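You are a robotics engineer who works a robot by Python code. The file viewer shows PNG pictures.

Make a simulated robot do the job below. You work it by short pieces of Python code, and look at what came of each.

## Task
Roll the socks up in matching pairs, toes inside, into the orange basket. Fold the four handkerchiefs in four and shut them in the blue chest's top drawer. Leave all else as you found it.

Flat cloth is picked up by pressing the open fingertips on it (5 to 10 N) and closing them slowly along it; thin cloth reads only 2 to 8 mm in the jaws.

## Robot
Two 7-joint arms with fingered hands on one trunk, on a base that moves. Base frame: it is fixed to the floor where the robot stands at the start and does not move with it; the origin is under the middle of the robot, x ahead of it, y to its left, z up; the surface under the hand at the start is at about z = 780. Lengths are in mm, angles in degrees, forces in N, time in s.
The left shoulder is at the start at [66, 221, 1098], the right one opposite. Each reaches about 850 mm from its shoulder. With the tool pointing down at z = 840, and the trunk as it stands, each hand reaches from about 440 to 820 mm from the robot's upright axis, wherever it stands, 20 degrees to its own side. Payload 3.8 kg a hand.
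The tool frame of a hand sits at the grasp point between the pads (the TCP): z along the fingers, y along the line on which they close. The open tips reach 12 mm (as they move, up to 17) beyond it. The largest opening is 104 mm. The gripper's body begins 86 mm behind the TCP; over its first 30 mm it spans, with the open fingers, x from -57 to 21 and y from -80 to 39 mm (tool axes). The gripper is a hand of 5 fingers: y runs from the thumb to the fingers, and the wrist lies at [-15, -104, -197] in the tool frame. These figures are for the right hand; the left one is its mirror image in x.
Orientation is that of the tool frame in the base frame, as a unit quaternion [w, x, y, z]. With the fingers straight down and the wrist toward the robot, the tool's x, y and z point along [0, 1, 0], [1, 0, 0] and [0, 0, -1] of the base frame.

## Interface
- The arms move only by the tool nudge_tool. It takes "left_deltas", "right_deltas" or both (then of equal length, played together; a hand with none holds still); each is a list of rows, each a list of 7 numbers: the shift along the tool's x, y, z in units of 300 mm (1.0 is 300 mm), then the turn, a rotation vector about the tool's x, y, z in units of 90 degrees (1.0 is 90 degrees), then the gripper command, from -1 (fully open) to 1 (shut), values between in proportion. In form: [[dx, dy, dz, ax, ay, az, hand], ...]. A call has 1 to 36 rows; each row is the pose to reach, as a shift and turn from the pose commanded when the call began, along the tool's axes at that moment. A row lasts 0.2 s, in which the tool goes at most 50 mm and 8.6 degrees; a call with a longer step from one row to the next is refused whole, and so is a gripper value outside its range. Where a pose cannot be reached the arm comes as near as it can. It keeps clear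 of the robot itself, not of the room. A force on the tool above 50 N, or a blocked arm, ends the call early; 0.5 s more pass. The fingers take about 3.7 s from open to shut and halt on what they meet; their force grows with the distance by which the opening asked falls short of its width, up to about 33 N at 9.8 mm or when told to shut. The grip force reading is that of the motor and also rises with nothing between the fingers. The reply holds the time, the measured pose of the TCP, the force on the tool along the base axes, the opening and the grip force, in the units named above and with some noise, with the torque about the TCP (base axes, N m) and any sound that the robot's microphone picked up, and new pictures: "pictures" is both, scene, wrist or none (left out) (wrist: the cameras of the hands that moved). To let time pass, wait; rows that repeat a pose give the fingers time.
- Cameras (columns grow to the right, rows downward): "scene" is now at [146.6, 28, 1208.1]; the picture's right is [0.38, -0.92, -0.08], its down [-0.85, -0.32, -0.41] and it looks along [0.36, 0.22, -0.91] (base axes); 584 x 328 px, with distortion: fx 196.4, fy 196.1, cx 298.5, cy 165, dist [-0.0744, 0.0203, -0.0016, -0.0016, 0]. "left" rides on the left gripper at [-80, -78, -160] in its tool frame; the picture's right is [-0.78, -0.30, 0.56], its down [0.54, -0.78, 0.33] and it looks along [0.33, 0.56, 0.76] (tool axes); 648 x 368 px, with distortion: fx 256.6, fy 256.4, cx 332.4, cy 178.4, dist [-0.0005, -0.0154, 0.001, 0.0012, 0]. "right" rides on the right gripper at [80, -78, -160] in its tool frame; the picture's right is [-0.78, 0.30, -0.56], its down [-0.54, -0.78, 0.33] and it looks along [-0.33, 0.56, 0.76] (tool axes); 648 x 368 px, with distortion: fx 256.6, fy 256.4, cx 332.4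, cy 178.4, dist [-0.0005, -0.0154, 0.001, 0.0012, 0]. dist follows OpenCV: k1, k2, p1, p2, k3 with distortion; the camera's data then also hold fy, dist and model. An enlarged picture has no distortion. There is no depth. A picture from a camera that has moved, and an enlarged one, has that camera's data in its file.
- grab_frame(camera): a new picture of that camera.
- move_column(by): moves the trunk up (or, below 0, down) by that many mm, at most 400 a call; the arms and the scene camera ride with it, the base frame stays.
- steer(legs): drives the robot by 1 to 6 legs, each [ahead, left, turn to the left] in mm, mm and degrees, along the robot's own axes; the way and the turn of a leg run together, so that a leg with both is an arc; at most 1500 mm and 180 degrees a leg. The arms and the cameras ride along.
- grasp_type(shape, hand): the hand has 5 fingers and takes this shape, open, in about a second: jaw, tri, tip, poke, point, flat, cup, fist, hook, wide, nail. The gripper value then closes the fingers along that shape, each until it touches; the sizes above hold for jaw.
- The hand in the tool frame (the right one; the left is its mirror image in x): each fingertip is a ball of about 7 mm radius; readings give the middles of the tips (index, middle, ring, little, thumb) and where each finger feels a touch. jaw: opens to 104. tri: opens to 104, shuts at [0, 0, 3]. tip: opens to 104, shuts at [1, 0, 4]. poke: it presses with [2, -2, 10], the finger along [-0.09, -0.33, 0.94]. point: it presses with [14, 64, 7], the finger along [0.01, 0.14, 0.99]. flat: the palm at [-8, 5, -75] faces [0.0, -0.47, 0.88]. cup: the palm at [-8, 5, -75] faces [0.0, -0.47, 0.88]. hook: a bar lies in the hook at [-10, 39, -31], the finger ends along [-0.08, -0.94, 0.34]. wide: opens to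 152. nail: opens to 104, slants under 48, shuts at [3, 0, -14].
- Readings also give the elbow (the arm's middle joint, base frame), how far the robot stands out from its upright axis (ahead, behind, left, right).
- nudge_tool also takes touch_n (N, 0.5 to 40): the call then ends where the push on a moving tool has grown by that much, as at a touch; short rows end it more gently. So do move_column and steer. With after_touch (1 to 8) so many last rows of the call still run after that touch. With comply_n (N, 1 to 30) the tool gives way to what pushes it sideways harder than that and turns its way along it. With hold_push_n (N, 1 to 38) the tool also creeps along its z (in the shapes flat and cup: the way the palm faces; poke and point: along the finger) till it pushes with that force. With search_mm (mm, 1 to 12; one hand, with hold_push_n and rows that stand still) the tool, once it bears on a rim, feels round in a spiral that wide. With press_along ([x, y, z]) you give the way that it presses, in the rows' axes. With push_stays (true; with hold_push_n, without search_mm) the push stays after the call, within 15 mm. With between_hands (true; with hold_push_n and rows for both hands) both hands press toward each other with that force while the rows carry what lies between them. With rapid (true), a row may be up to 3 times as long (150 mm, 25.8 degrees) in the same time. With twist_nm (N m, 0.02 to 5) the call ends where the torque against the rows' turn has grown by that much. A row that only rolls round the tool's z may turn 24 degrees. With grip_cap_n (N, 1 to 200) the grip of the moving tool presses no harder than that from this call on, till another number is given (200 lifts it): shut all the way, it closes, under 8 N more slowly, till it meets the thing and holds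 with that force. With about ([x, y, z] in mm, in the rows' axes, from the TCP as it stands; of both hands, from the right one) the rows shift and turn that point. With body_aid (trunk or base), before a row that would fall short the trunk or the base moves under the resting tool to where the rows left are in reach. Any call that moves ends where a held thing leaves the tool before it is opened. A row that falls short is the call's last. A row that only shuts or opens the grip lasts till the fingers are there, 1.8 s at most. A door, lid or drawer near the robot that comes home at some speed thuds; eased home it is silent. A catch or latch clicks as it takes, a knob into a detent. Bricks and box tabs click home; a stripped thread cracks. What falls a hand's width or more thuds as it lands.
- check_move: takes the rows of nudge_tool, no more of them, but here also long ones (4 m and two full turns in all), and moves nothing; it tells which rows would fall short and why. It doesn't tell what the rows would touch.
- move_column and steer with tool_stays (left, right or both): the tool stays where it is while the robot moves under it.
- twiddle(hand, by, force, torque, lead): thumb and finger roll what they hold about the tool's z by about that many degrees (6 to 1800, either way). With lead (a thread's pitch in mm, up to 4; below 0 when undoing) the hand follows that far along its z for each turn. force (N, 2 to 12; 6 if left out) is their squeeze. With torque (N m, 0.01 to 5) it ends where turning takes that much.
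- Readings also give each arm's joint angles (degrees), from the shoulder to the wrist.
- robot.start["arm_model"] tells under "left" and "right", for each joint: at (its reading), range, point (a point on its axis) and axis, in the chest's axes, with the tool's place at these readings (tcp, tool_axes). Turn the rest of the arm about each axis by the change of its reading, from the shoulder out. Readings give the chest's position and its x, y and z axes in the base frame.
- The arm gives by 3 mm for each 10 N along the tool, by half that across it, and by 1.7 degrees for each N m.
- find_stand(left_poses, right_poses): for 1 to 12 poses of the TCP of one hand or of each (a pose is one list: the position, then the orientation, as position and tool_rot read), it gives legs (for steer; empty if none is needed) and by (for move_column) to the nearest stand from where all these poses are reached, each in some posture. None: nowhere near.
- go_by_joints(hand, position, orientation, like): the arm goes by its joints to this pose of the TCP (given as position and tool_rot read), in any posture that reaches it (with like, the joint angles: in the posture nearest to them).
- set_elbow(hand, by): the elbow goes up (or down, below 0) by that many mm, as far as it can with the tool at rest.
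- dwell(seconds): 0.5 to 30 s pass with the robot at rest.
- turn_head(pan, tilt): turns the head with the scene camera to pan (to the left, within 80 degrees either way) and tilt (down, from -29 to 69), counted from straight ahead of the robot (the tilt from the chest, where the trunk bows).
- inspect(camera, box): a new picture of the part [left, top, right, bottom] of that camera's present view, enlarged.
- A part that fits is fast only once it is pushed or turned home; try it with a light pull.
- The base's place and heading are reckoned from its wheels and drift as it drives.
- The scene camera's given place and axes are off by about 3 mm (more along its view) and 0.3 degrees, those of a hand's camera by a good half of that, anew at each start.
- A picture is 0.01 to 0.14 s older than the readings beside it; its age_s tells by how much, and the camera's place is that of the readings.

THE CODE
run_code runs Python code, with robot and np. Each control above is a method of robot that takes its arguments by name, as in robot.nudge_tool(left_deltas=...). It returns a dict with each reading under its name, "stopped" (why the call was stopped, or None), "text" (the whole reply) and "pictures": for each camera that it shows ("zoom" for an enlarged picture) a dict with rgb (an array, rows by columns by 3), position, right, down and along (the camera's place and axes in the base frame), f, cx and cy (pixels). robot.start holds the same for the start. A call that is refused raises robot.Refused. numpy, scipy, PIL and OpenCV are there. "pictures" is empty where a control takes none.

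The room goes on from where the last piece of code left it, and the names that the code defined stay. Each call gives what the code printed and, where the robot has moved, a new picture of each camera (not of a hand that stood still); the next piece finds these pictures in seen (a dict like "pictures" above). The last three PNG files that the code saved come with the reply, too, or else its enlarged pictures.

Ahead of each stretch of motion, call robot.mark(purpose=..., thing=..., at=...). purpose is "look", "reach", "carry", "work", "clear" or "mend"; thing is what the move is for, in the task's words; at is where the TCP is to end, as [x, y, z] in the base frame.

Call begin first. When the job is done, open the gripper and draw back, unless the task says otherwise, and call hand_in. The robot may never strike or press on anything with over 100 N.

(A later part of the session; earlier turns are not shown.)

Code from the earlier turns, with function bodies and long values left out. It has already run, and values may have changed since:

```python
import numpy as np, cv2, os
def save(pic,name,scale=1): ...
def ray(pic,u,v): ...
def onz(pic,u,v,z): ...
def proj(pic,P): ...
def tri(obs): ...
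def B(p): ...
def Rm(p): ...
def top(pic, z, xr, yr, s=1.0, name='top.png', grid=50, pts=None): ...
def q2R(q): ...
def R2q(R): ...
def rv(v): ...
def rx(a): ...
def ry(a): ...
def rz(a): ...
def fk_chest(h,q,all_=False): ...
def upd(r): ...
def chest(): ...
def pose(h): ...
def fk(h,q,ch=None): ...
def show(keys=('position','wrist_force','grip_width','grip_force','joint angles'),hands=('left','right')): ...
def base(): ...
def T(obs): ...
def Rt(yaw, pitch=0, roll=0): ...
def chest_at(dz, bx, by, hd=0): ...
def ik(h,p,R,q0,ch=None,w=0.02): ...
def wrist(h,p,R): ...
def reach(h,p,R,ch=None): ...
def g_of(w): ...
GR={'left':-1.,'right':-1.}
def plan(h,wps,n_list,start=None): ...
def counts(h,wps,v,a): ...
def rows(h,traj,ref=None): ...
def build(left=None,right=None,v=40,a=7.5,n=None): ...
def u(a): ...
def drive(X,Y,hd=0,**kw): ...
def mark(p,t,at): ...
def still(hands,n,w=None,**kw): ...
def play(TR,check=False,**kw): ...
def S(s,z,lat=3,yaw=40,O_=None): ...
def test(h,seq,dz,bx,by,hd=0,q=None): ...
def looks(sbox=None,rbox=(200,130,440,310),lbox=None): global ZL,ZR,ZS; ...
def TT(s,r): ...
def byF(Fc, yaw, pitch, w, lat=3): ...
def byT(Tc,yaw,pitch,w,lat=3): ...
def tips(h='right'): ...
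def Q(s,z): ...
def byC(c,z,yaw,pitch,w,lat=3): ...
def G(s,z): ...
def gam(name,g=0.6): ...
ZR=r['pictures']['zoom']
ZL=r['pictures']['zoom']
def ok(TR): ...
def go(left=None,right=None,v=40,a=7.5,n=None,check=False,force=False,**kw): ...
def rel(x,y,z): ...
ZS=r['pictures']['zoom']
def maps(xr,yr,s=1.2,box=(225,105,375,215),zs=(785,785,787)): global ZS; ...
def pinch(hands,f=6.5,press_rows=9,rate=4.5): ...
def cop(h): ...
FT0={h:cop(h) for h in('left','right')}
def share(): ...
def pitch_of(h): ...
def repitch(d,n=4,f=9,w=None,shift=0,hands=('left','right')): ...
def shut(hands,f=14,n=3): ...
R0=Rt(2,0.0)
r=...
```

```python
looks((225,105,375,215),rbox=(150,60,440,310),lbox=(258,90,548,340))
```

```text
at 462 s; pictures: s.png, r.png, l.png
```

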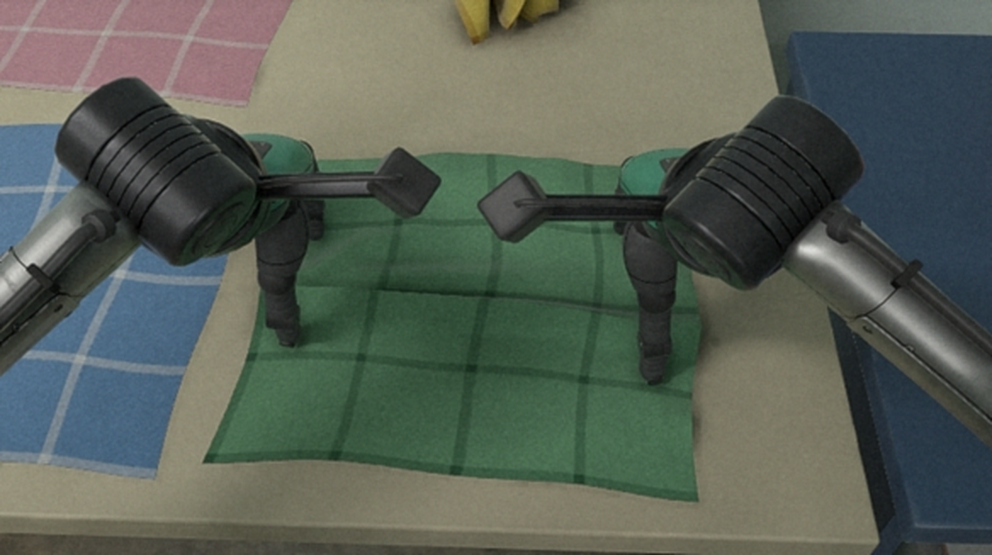

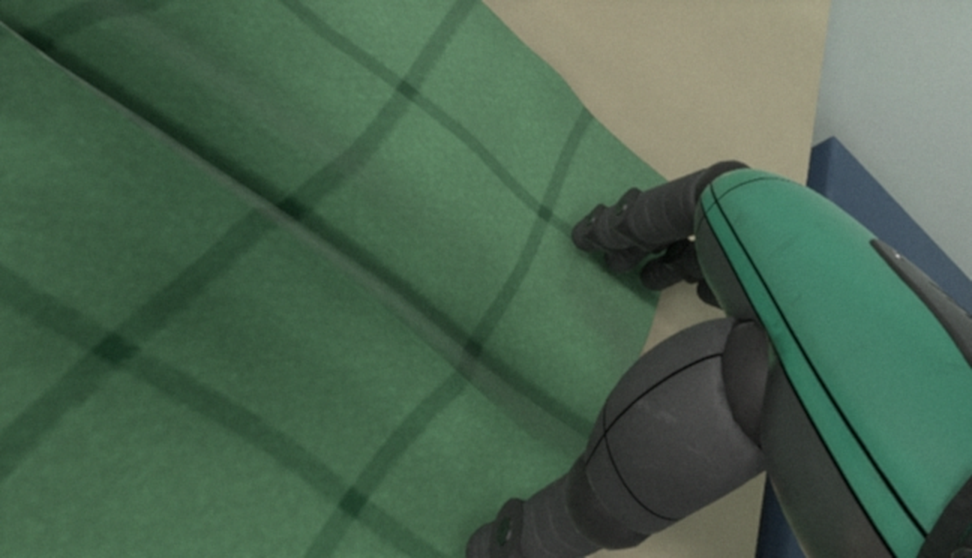

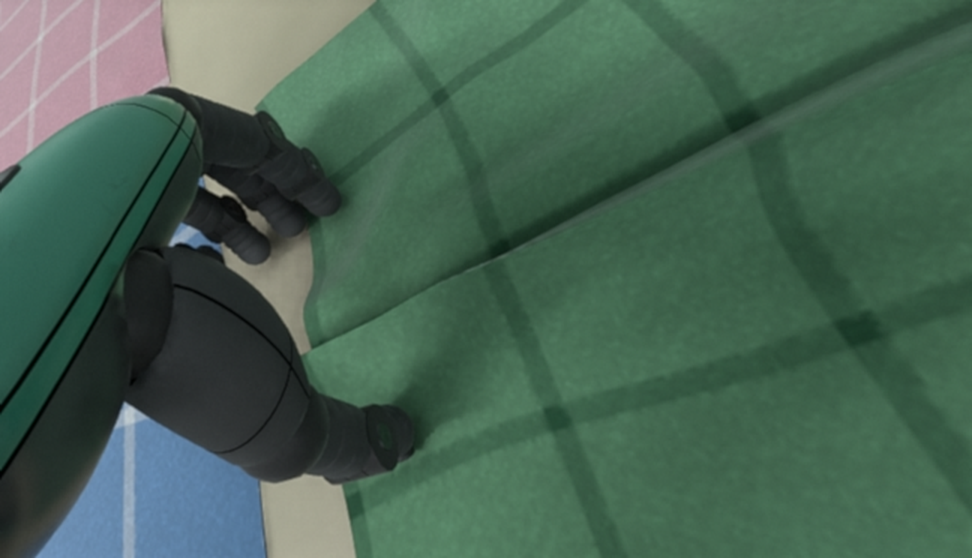

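```python
GR['left']=g_of(72); GR['right']=g_of(104)
r=go(left=[((535,716,794.9),Rt(2,-0.6),104),(None,None,None)],right=[((528,495,797),Rt(2,-1.3),104),(None,None,None)],n=[7,2],hold_push_n=5)
print(r['stopped'])
show(); share()
print(tips('right'));print(tips('left'))
maps((370,730),(400,800))
```

```text
>> ['left_touch: [-, [8.8, 63.0, 11.3], -, -, -]']
None
t 466.4 stopped None base [  6.9 574.5   1.6] chest [  13.7  574.3 1162.2] tilt 7.4 travel [-235.0, 222.0]
left [535.7 716.5 793.6] z [0.01, 0.0, -1.0] y [1.0, 0.04, 0.01] F [ 1.2 -0.9  3.3] w 101.8 gf 0.0 q [31.8, 29.1, -38.5, 105.8, 13.2, -77.5, 43.0]
right [528.9 494.9 796.3] z [0.02, -0.0, -1.0] y [1.0, 0.03, 0.02] F [-1.1  1.2  5. ] w 97.2 gf 0.0 q [32.7, 26.4, -42.3, 107.1, 10.2, -79.8, 45.8]
left [535.7 716.5 793.6] Fz 2.8 CoP tool x,y [16.5 75.5] tips z [791.1 791.  794.3 790.5]
right [528.9 494.9 796.3] Fz 4.5 CoP tool x,y [-17.3  64.7] tips z [794.2 793.3 796.9 795.1]
[[587.3 502.7 794.2]
 [589.6 485.3 793.3]
 [589.5 468.9 796.9]
 [585.6 453.6 815.2]
 [469.9 493.1 795.1]]
[[594.8 713.3 791.1]
 [595.3 730.9 791. ]
 [593.8 747.1 794.3]
 [588.3 760.9 812.4]
 [475.7 714.  790.5]]
at 467 s; pictures: scene, left, a.png
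```

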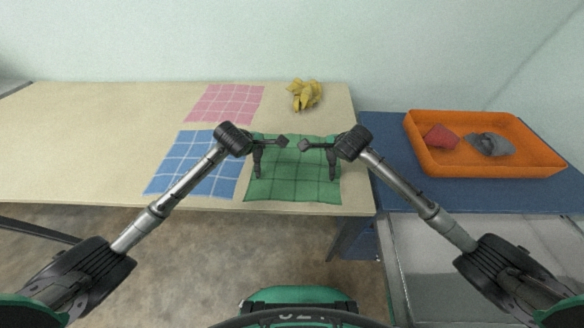

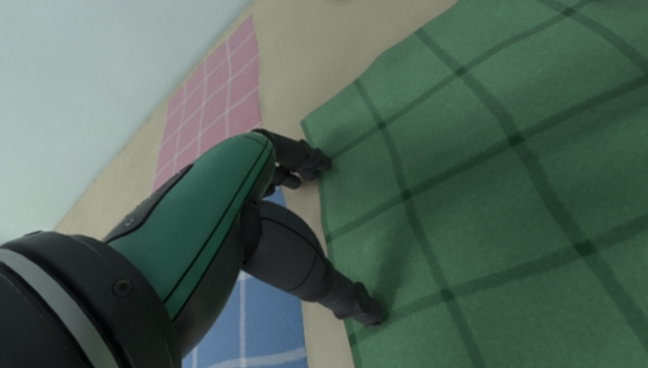

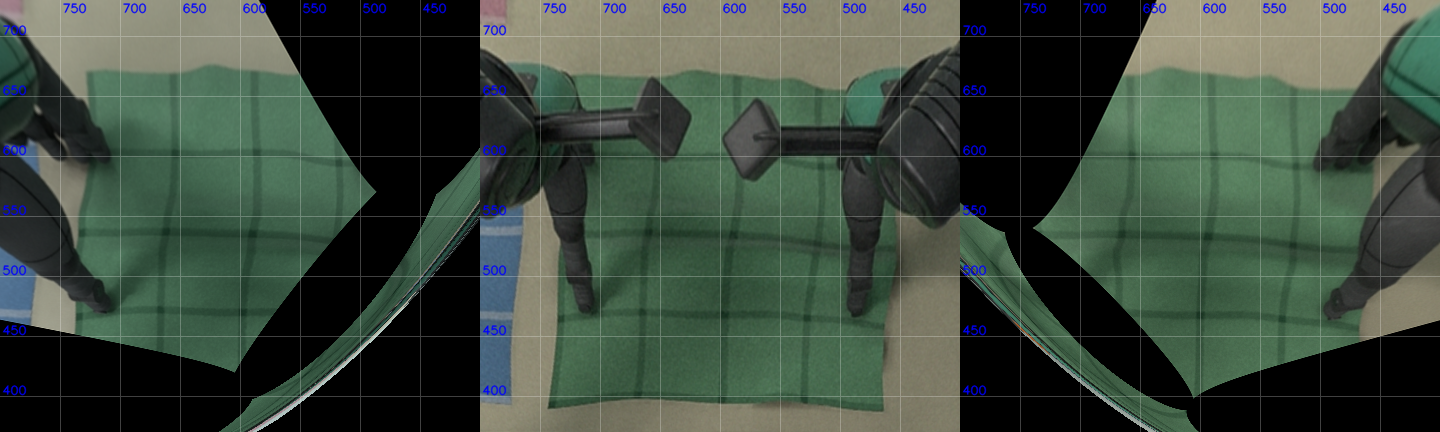

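```python
mark('reach','green handkerchief: centre stripe',(524,485,797))
R0=Rt(-3,-0.8)
r=go(left=[((535.7,716,808),None,104),((535,708,808),R0,38)],right=[((528.9,495,810),None,104),((524,485,810),R0,38)],n=[2,11])
print(r['stopped'])
for h in('left','right'): FT0[h]=cop(h)
show()
maps((370,730),(400,800))
```

```text
None
t 469.6 stopped None base [  6.9 574.5   1.6] chest [  14.8  574.6 1162.1] tilt 7.5 travel [-235.0, 222.0]
left [535.2 708.2 805.4] z [0.0, -0.0, -1.0] y [1.0, -0.05, 0.0] F [-0.1 -0.6  0.4] w 37.1 gf 0.0 q [33.2, 29.7, -38.3, 106.7, 17.6, -77.1, 37.9]
right [524.  484.9 807. ] z [0.01, 0.0, -1.0] y [1.0, -0.05, 0.01] F [0.2 1.  0.7] w 38.6 gf 0.1 q [32.1, 26.5, -40.8, 109.5, 9.1, -84.1, 48.6]
at 470 s; pictures: scene, right, left, a.png
```

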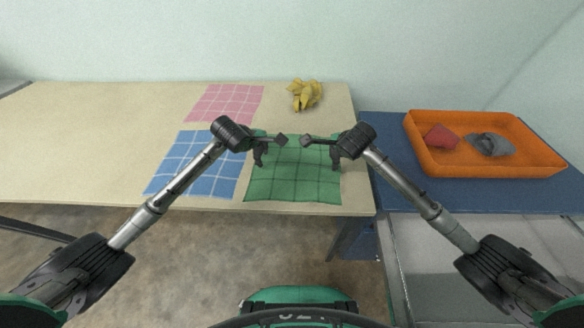

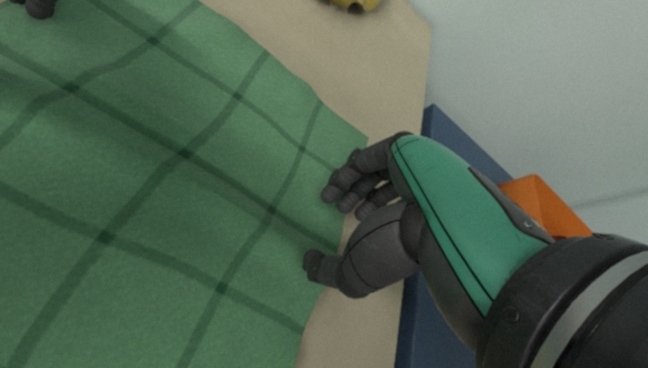

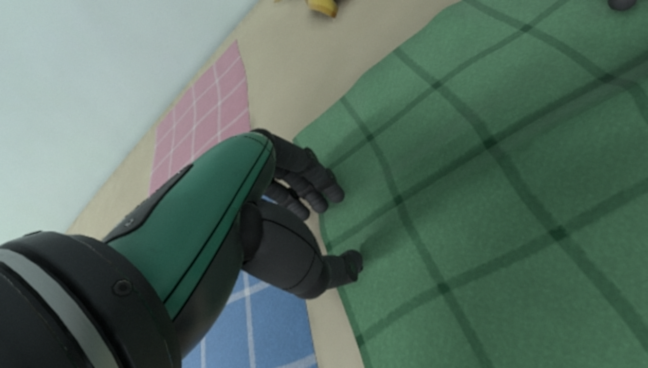

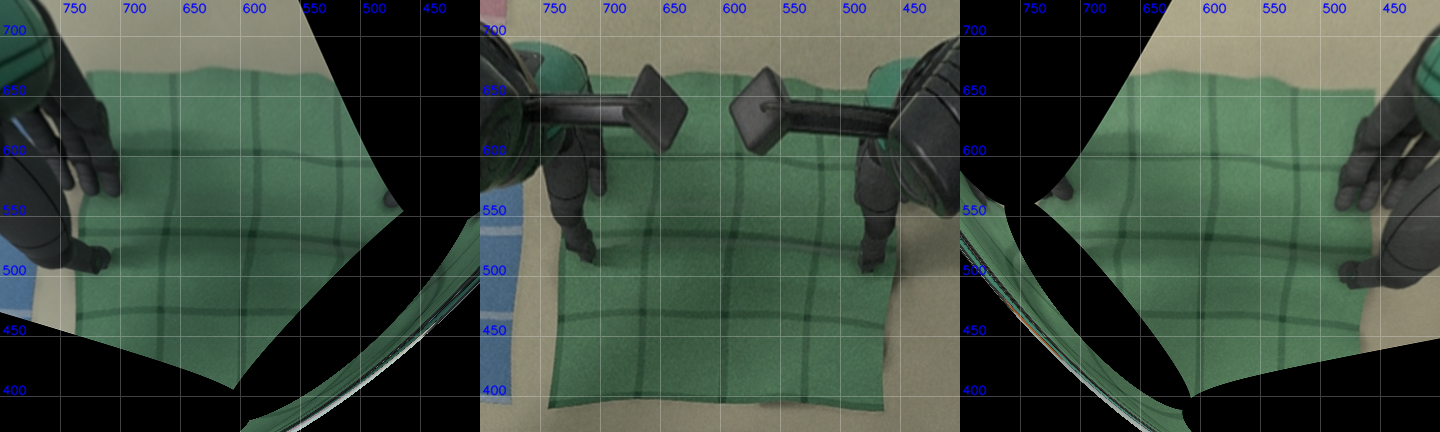

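```python
R0=Rt(-3,-0.4)
r=go(left=[((535,708,794),R0,38)],right=[((524,485,796),R0,38)],n=[2])
r=still(['left','right'],5,hold_push_n=12)
print(r['stopped'])
show(); share()
looks(None,rbox=(240,140,420,310),lbox=(228,140,408,310))
```

```text
>> ['left_touch: [-, -, -, -, [-3.7, -30.3, 11.4]]']
None
t 471.9 stopped None base [  6.9 574.5   1.6] chest [  12.2  574.7 1162.2] tilt 7.3 travel [-235.0, 222.0]
left [534.8 707.9 795.1] z [0.02, -0.0, -1.0] y [1.0, -0.06, 0.02] F [-1.   0.4 10.9] w 39.0 gf 0.1 q [32.1, 29.6, -38.7, 105.7, 16.2, -74.7, 38.2]
right [523.7 485.9 797.5] z [0.01, 0.0, -1.0] y [1.0, -0.06, 0.01] F [ 0.7  0.8 13.5] w 36.6 gf 0.0 q [31.5, 26.1, -41.2, 108.1, 8.1, -82.7, 49.2]
left [534.8 707.9 795.1] Fz 10.5 CoP tool x,y [  3. -14.] tips z [791.3 791.9 795.  791.8]
right [523.7 485.9 797.5] Fz 12.8 CoP tool x,y [ -1.7 -16.7] tips z [793.6 793.6 798.  794.3]
at 472 s; pictures: scene, right, left, r.png, l.png
```

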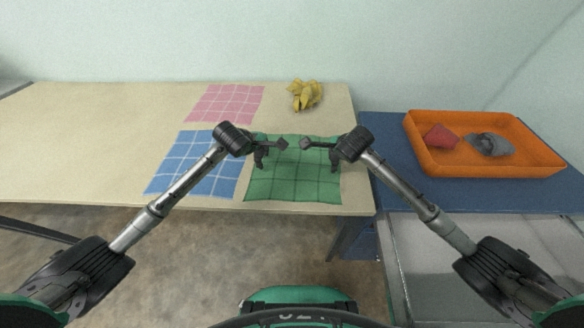

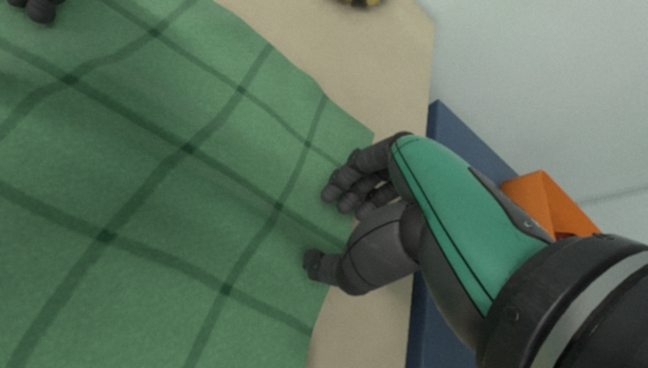

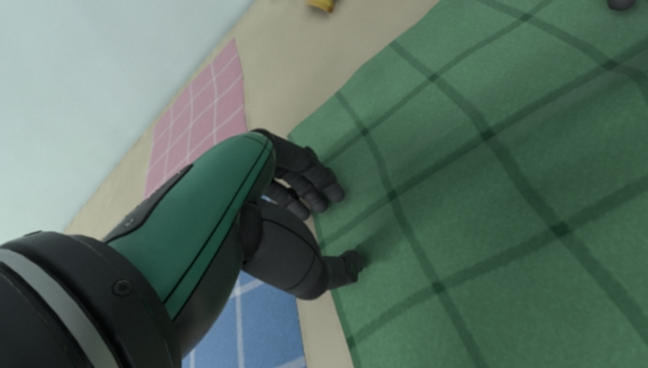

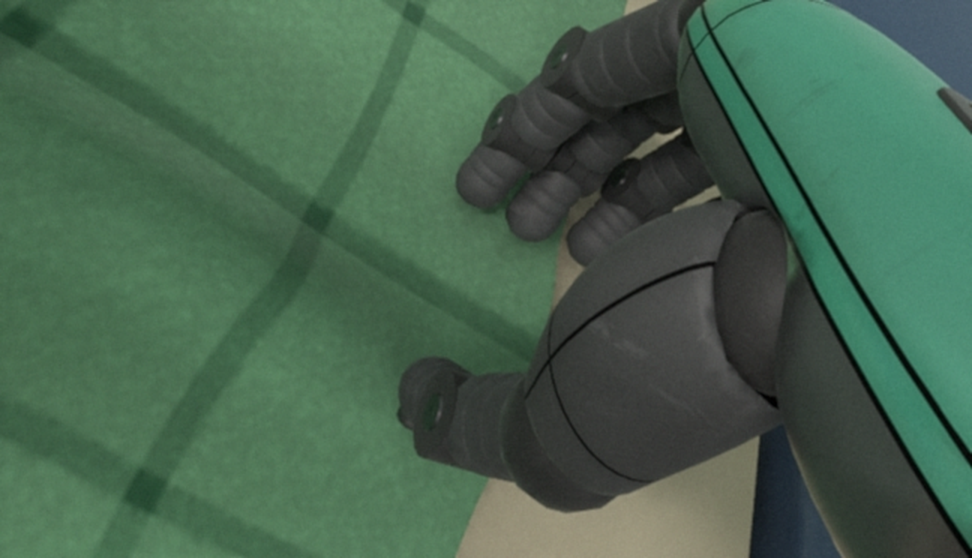

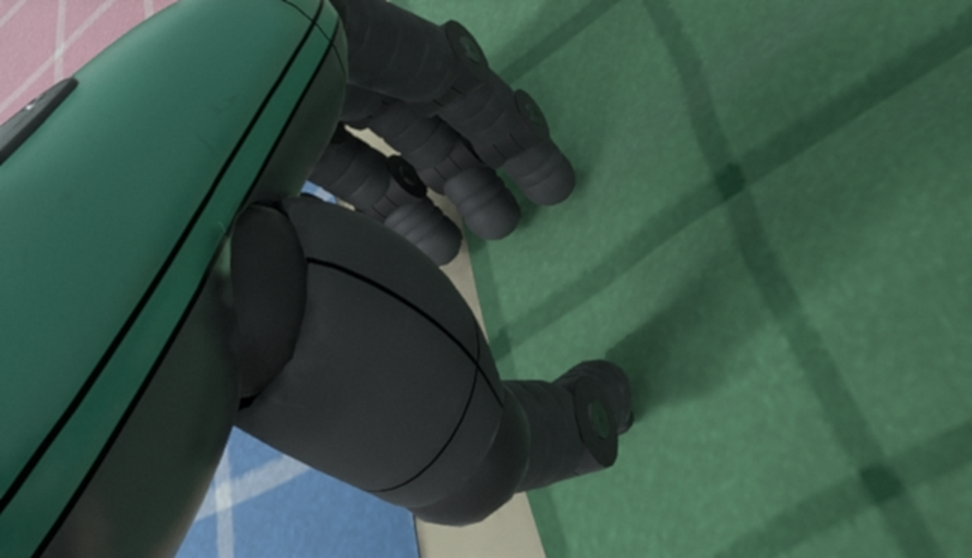

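```python
mark('work','green handkerchief: pinch the centre stripe',(524,485,797))
R0=Rt(-3,0.3)
r=go(left=[(None,R0,None)],right=[(None,R0,None)],n=[2],hold_push_n=14)
share()
r=shut(['left','right'],f=14)
print(r['stopped'] if r else r)
show()
looks((225,105,375,215),rbox=(200,130,440,310),lbox=(208,130,448,310))
```

```text
>> ['left_touch: [-, -, -, -, [-3.9, -30.2, 12.8]]']
left [535.4 708.  795.2] Fz 13.4 CoP tool x,y [4.5 0.5] tips z [791.  791.6 794.7 791. ]
right [523.9 485.6 797.1] Fz 12.8 CoP tool x,y [-1.6  2.8] tips z [793.2 792.9 797.8 794.4]
  >> ['right_touch: [-, [-8.4, -2.7, 11.6], -, -, -]']
  shut [('left', 0.0, 32.7, 12.4, np.float64(795.3)), ('right', 0.0, 33.3, 14.9, np.float64(796.6))] 476.5
None
t 476.5 stopped None base [  6.9 574.5   1.6] chest [  11.3  574.5 1162.1] tilt 7.3 travel [-235.0, 222.0]
left [534.5 706.9 795.3] z [-0.0, 0.0, -1.0] y [1.0, -0.05, -0.0] F [-0.4 -2.1 12.4] w 0.0 gf 32.7 q [32.8, 28.9, -38.7, 104.9, 16.7, -76.1, 38.1]
right [522.6 486.3 796.6] z [0.0, -0.0, -1.0] y [1.0, -0.05, 0.0] F [-2.6  1.9 14.9] w 0.0 gf 33.3 q [31.6, 25.8, -41.3, 107.8, 8.0, -83.0, 49.0]
at 477 s; pictures: scene, right, left, s.png, r.png, l.png
```

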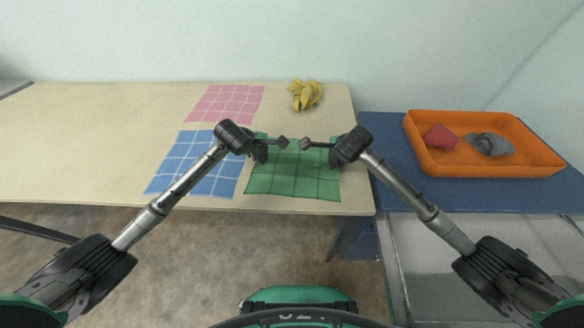

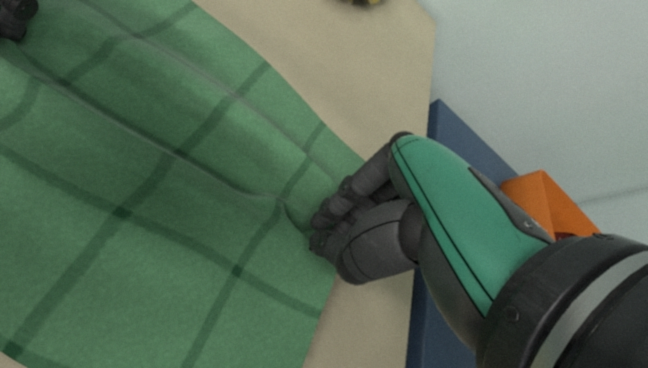

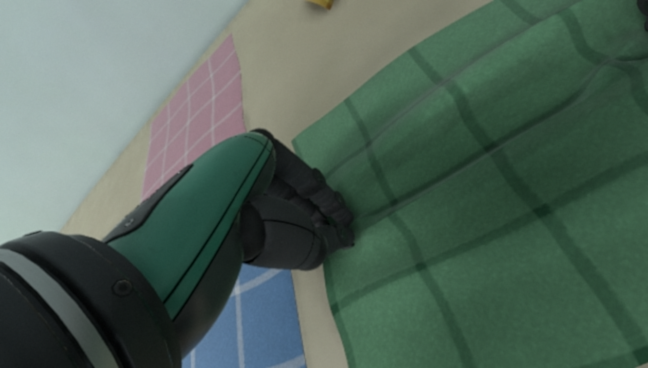

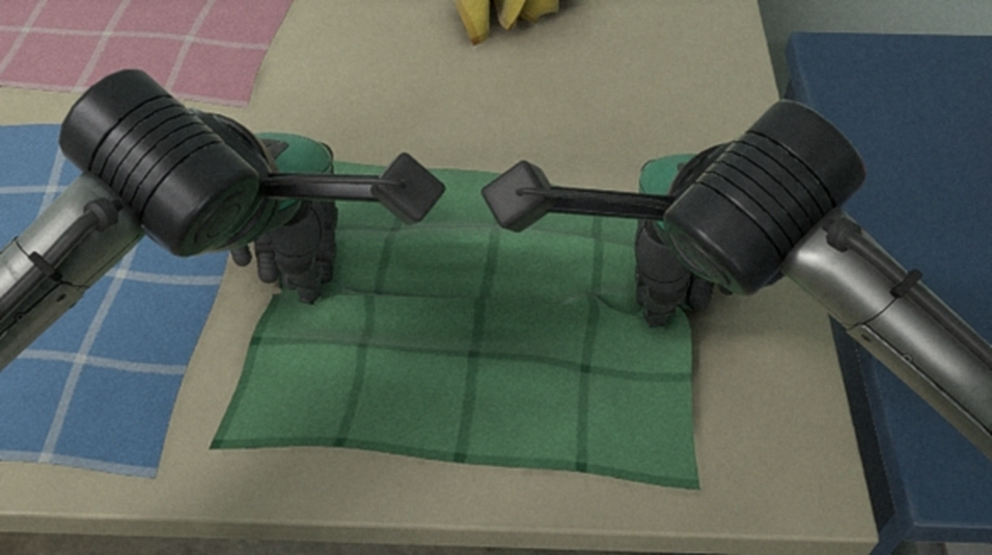

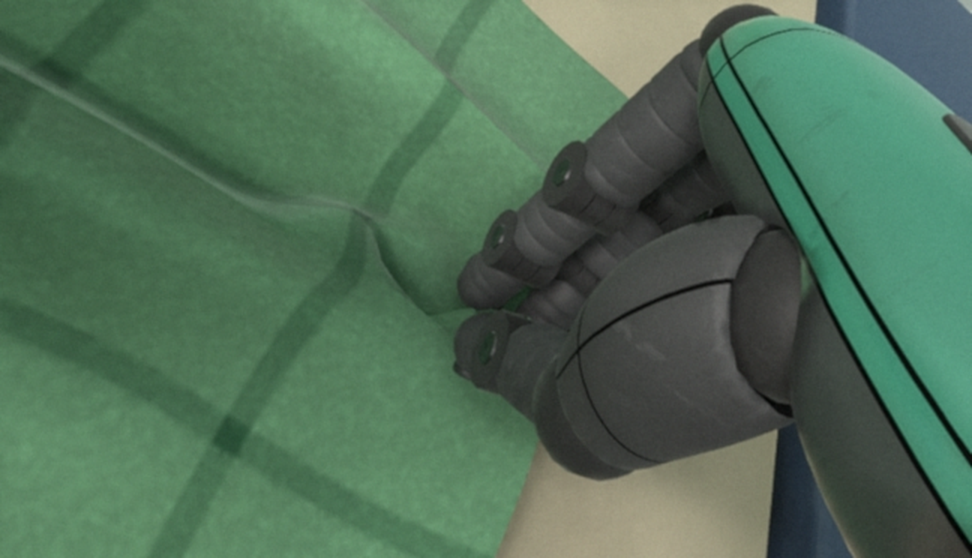

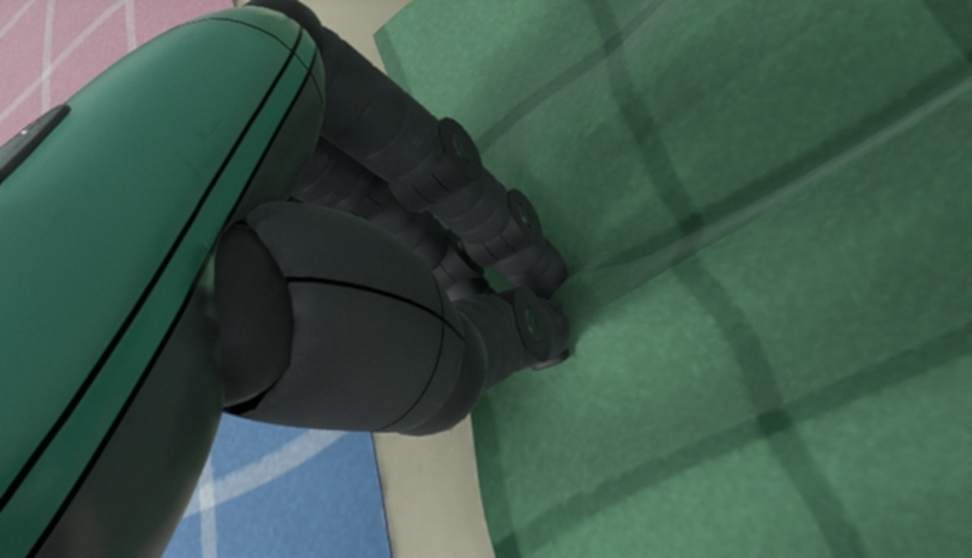

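```python
mark('work','green handkerchief: first fold',(500,485,950))
def lift(d,n,hands=('left','right'),dx=0):
    kw={}
    for h in hands:
        p,R=pose(h)
        kw[h]=[(p+np.array([dx,0,d]),None,None)]
    return go(n=[n],**kw)
print(pose('left'))
r=lift(45,5)
print(r['stopped'])
show()
looks((225,105,375,215),rbox=(200,130,440,310),lbox=(208,130,448,310))
```

```text
(array([534.5, 706.9, 795.3]), array([[ 0.,  1., -0.],
       [ 1., -0.,  0.],
       [ 0., -0., -1.]]))
None
t 478.0 stopped None base [  6.9 574.5   1.6] chest [  14.4  574.5 1162.1] tilt 7.5 travel [-235.0, 222.0]
left [534.8 707.5 831.8] z [-0.01, 0.0, -1.0] y [1.0, -0.05, -0.01] F [-0.2 -0.8  0.4] w 0.0 gf 32.6 q [35.3, 28.9, -37.0, 108.5, 19.1, -82.1, 37.4]
right [524.6 484.9 833.8] z [-0.0, -0.01, -1.0] y [1.0, -0.05, -0.0] F [0.3 1.2 0.4] w 0.0 gf 33.1 q [34.2, 25.4, -39.5, 111.2, 10.3, -89.0, 47.4]
at 479 s; pictures: scene, right, left, s.png, r.png, l.png
```

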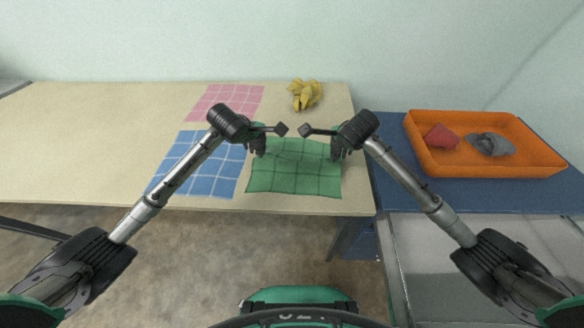

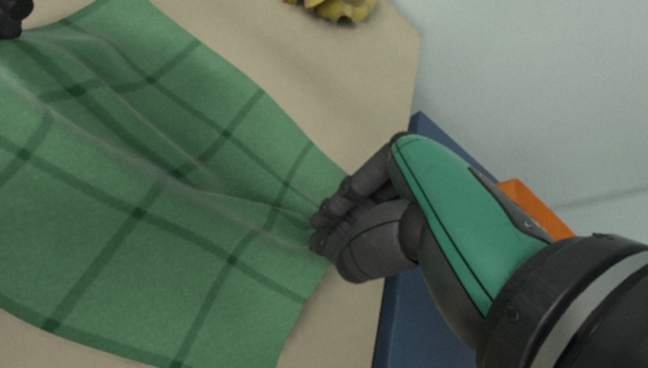

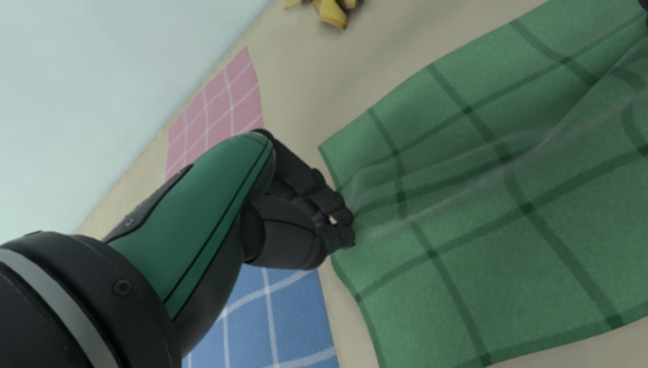

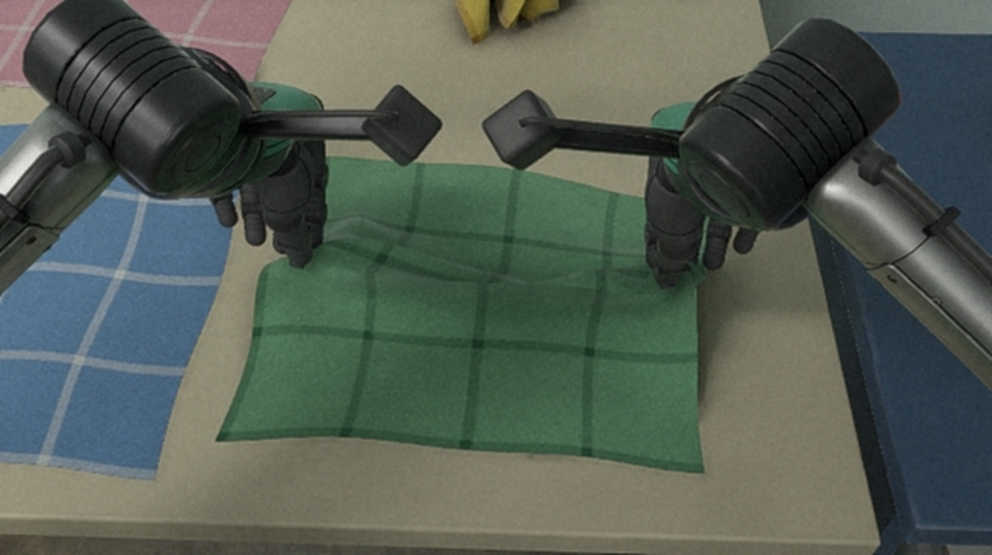

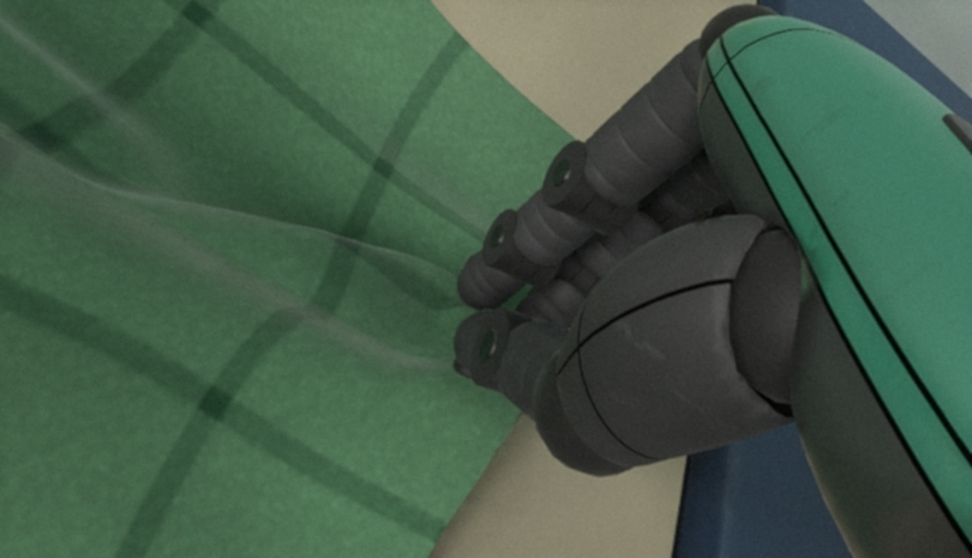

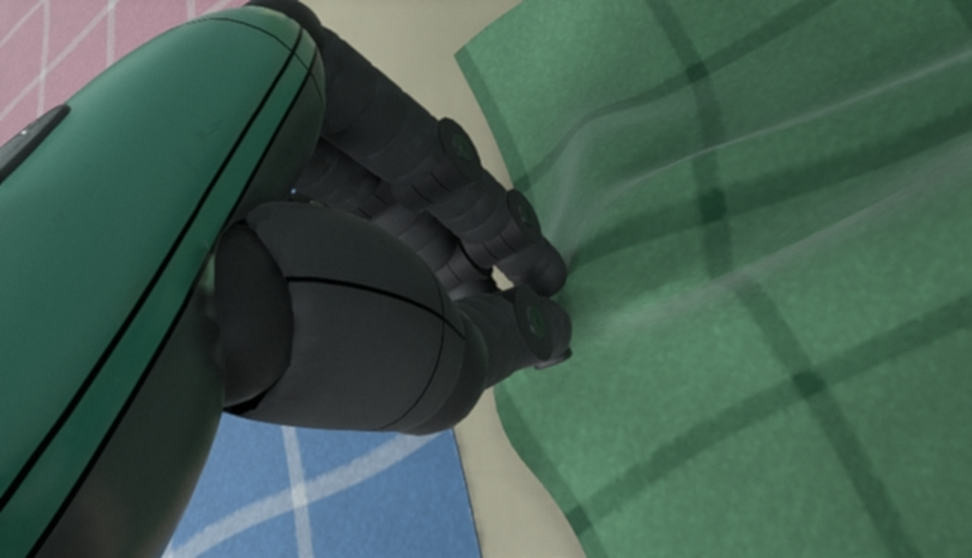

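```python
R0=Rt(0,0)
r=go(left=[((525,709,900),R0,0),((490,709,950),R0,0)],right=[((522,484,902),R0,0),((490,484,952),R0,0)],n=[5,5])
print(r['stopped'])
show()
looks((205,75,395,215),rbox=(60,60,440,360),lbox=(208,60,588,360))
```

```text
None
t 481.3 stopped None base [  6.9 574.5   1.6] chest [  14.7  574.5 1161.8] tilt 7.5 travel [-235.0, 222.0]
left [490.6 708.9 949.9] z [-0.0, -0.0, -1.0] y [1.0, -0.0, -0.0] F [-0.2 -0.8  0.1] w 0.0 gf 32.7 q [41.8, 28.6, -31.3, 123.8, 24.2, -103.8, 40.7]
right [490.4 484.1 951.2] z [-0.01, 0.0, -1.0] y [1.0, 0.0, -0.01] F [0.4 1.4 0.3] w 0.0 gf 32.7 q [42.8, 25.1, -33.9, 123.8, 20.3, -107.3, 44.3]
at 482 s; pictures: scene, right, left, s.png, r.png, l.png
```

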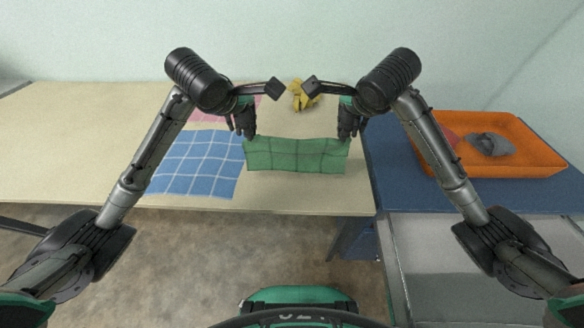

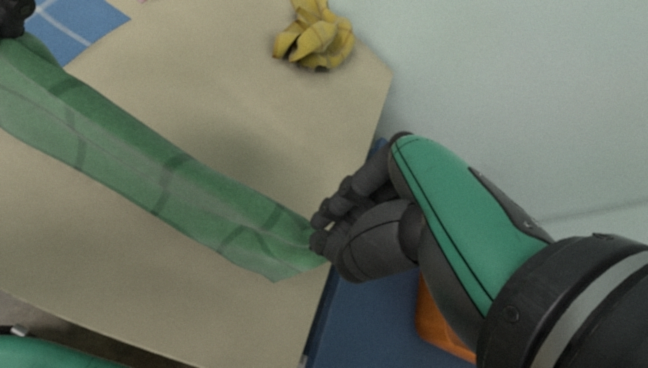

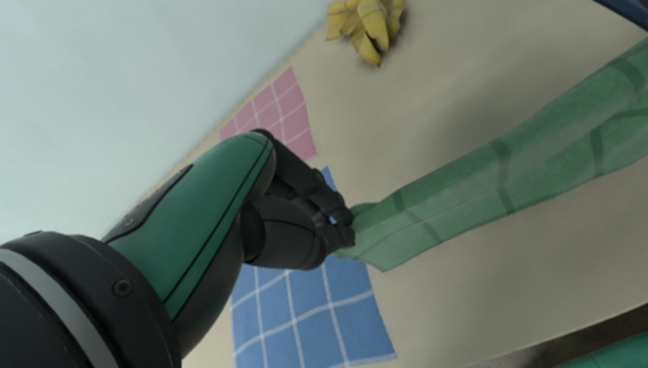

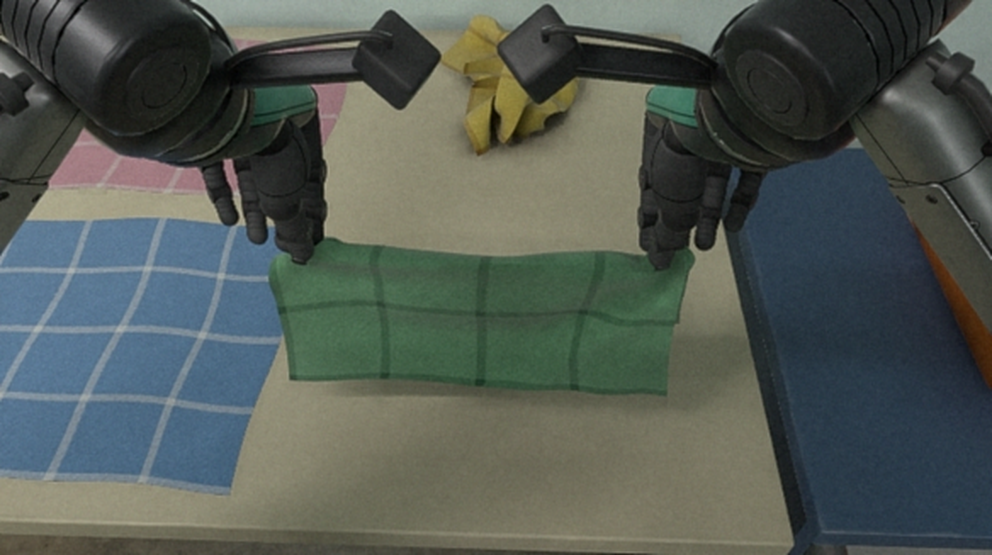

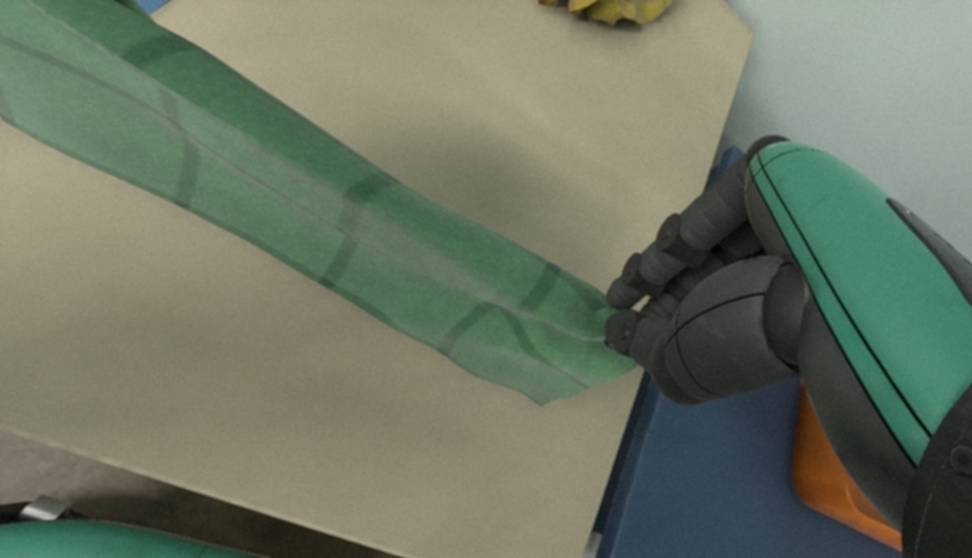

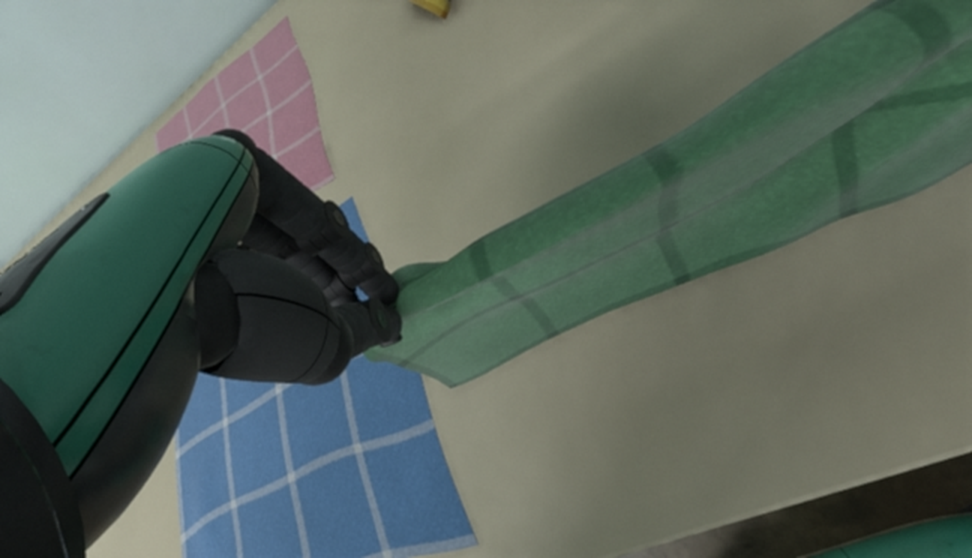

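```python
print(T([(ZS,291,379),(ZL,451,387)]))
print(T([(ZS,667,395),(ZR,543,405)]))
print(T([(ZS,480,386),(ZL,683,283),(ZR,325,285)]))
print(T([(ZS,483,313),(ZL,665,232),(ZR,347,232)]))
print(T([(ZS,485,257),(ZL,655,148),(ZR,380,175)]))
p=robot.inspect(camera='scene',box=[235,120,360,190])['pictures']['zoom']; save(p,'s.png'); gam('s.png',0.7)
```

```text
(array([328.8, 632.8, 730. ]), [57.2, 57.2])
(array([378.1,   6.6, 632. ]), [52.8, 52.8])
(array([375. , 422. , 679.5]), [103.3, 67.9, 77.9])
(array([410.6, 462.6, 832.5]), [105.6, 61.7, 76.4])
(array([436.4, 477.6, 914.5]), [104.1, 53.4, 75.3])
at 485 s; pictures: s.png
```

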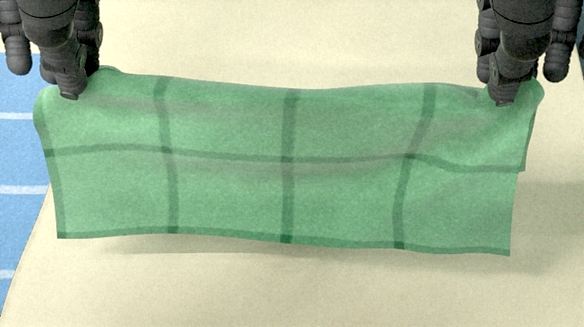

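```python
print(ZS['rgb'].shape,ZL['rgb'].shape,ZR['rgb'].shape)
def TT(s=None,l=None,r=None):
    o=[]
    if s is not None:o.append((ZS,s[0]/1.7,s[1]/1.7))
    if l is not None:o.append((ZL,l[0]/1.5,l[1]/1.5))
    if r is not None:o.append((ZR,r[0]/1.5,r[1]/1.5))
    return T(o)
print(TT(s=(291,379),l=(451,387)))
print(TT(s=(667,395),r=(543,405)))
print(TT((480,386),(683,283),(325,285)))
print(TT((483,313),(665,232),(347,232)))
print(TT((485,257),(655,148),(380,175)))
```

```text
(327, 584, 3) (372, 648, 3) (372, 648, 3)
(array([478.7, 739.5, 813.3]), [0.6, 0.6])
(array([460.6, 457.8, 828.6]), [0.7, 0.7])
(array([470.6, 595.4, 821.4]), [1.6, 1.8, 2.1])
(array([478.8, 594.4, 893.4]), [3.0, 2.5, 0.7])
(array([489.6, 590.4, 939.1]), [1.5, 2.6, 1.8])
at 485 s; pictures: none, as the robot has not moved
```

```python
mark('work','green handkerchief: lay the first fold down',(605,484,807))
def lay2(yl,yr,path,n,zoff=2):
    L=[((x,yl,z),Rt(0,p),0) for x,z,p in path]; Rr=[((x,yr,z+zoff),Rt(0,p),0) for x,z,p in path]
    return go(left=L,right=Rr,n=n)
r=lay2(709,484,[(478,922,0),(492,900,2),(530,862,10),(572,826,20),(605,806,25)],[3,2,4,4,4])
print(r['stopped'])
show()
looks((215,95,385,215),rbox=(60,60,440,360),lbox=(208,60,588,360))
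```

```text
None
t 489.1 stopped None base [  6.9 574.5   1.6] chest [  14.5  574.5 1161.6] tilt 7.5 travel [-235.0, 222.0]
left [605.2 709.2 806.2] z [-0.42, -0.0, -0.91] y [0.91, -0.0, -0.42] F [-0.3 -0.6  0.5] w 0.0 gf 3.2 q [58.6, 11.1, -37.0, 61.1, 30.3, -89.3, 23.5]
right [605. 484. 808.] z [-0.42, -0.0, -0.91] y [0.91, -0.0, -0.42] F [0.2 1.  0.5] w 0.0 gf 33.7 q [57.5, 9.6, -36.2, 62.9, 27.5, -91.4, 27.7]
at 489 s; pictures: scene, right, left, s.png, r.png, l.png
```

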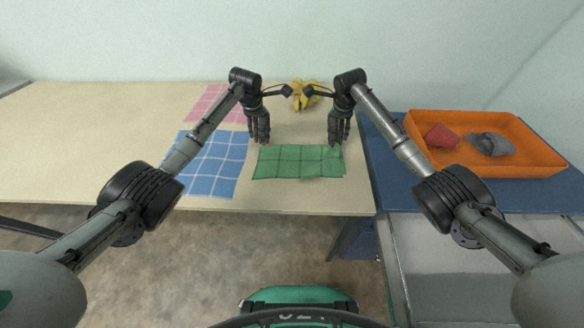

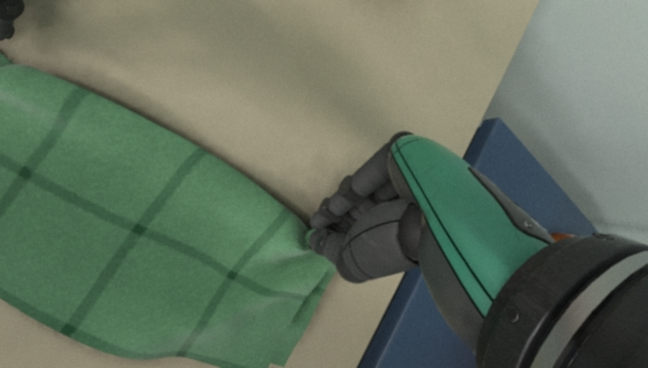

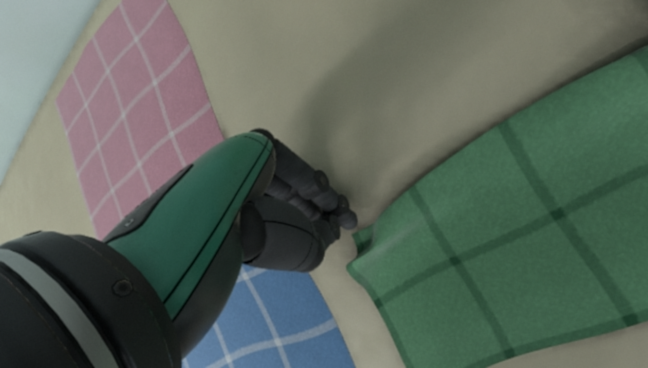

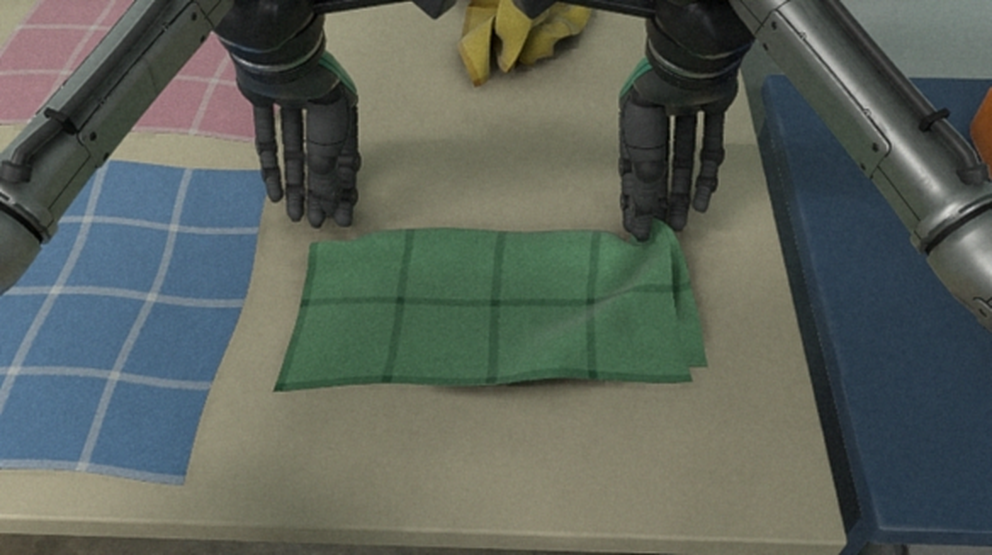

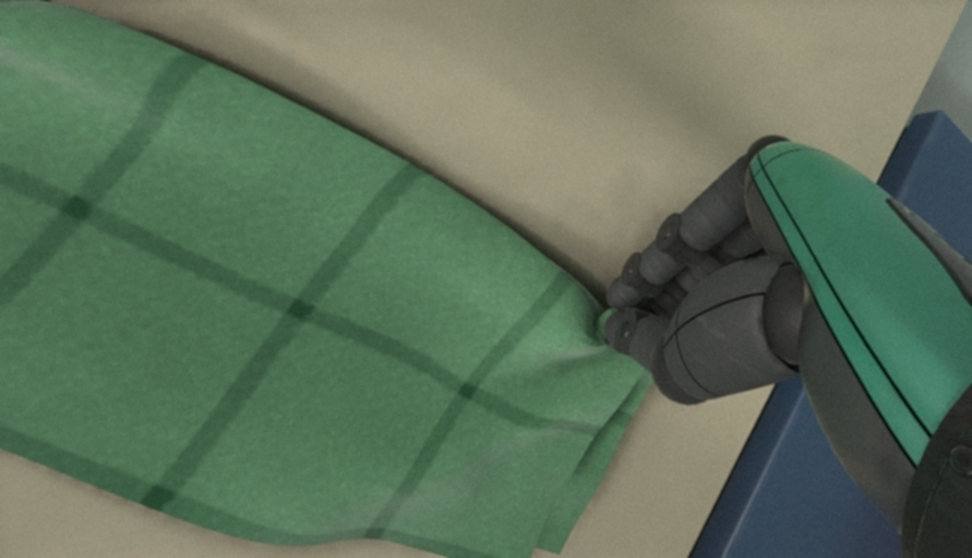

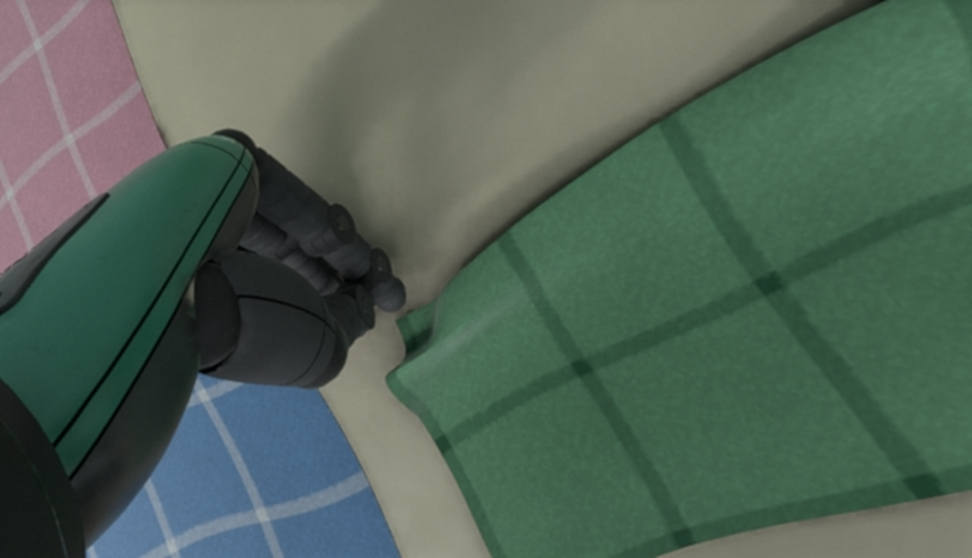

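```python
mark('clear','green handkerchief',(600,484,880))
r=go(left=[((612,709,816),None,20),((615,720,870),Rt(0,10),40)],right=[((616,484,814),None,22),((620,484,872),Rt(0,10),40)],n=[5,4])
print(r['stopped'])
show()
maps((420,680),(420,780),s=1.3)
looks((235,115,365,200),rbox=None)
```

```text
None
t 491.4 stopped None base [  6.9 574.5   1.6] chest [  14.4  574.6 1161.6] tilt 7.5 travel [-235.0, 222.0]
left [614.8 720.7 870.4] z [-0.17, 0.0, -0.98] y [0.98, 0.0, -0.17] F [ 0.6 -0.7  0.1] w 39.5 gf 0.0 q [54.1, 18.4, -35.0, 82.1, 26.3, -88.6, 28.4]
right [620.  483.4 872.3] z [-0.17, 0.0, -0.99] y [0.99, -0.0, -0.17] F [0.3 1.1 0.3] w 39.2 gf 0.2 q [54.3, 14.9, -35.3, 81.4, 22.6, -90.3, 32.5]
at 491 s; pictures: scene, right, left, a.png, s.png
```

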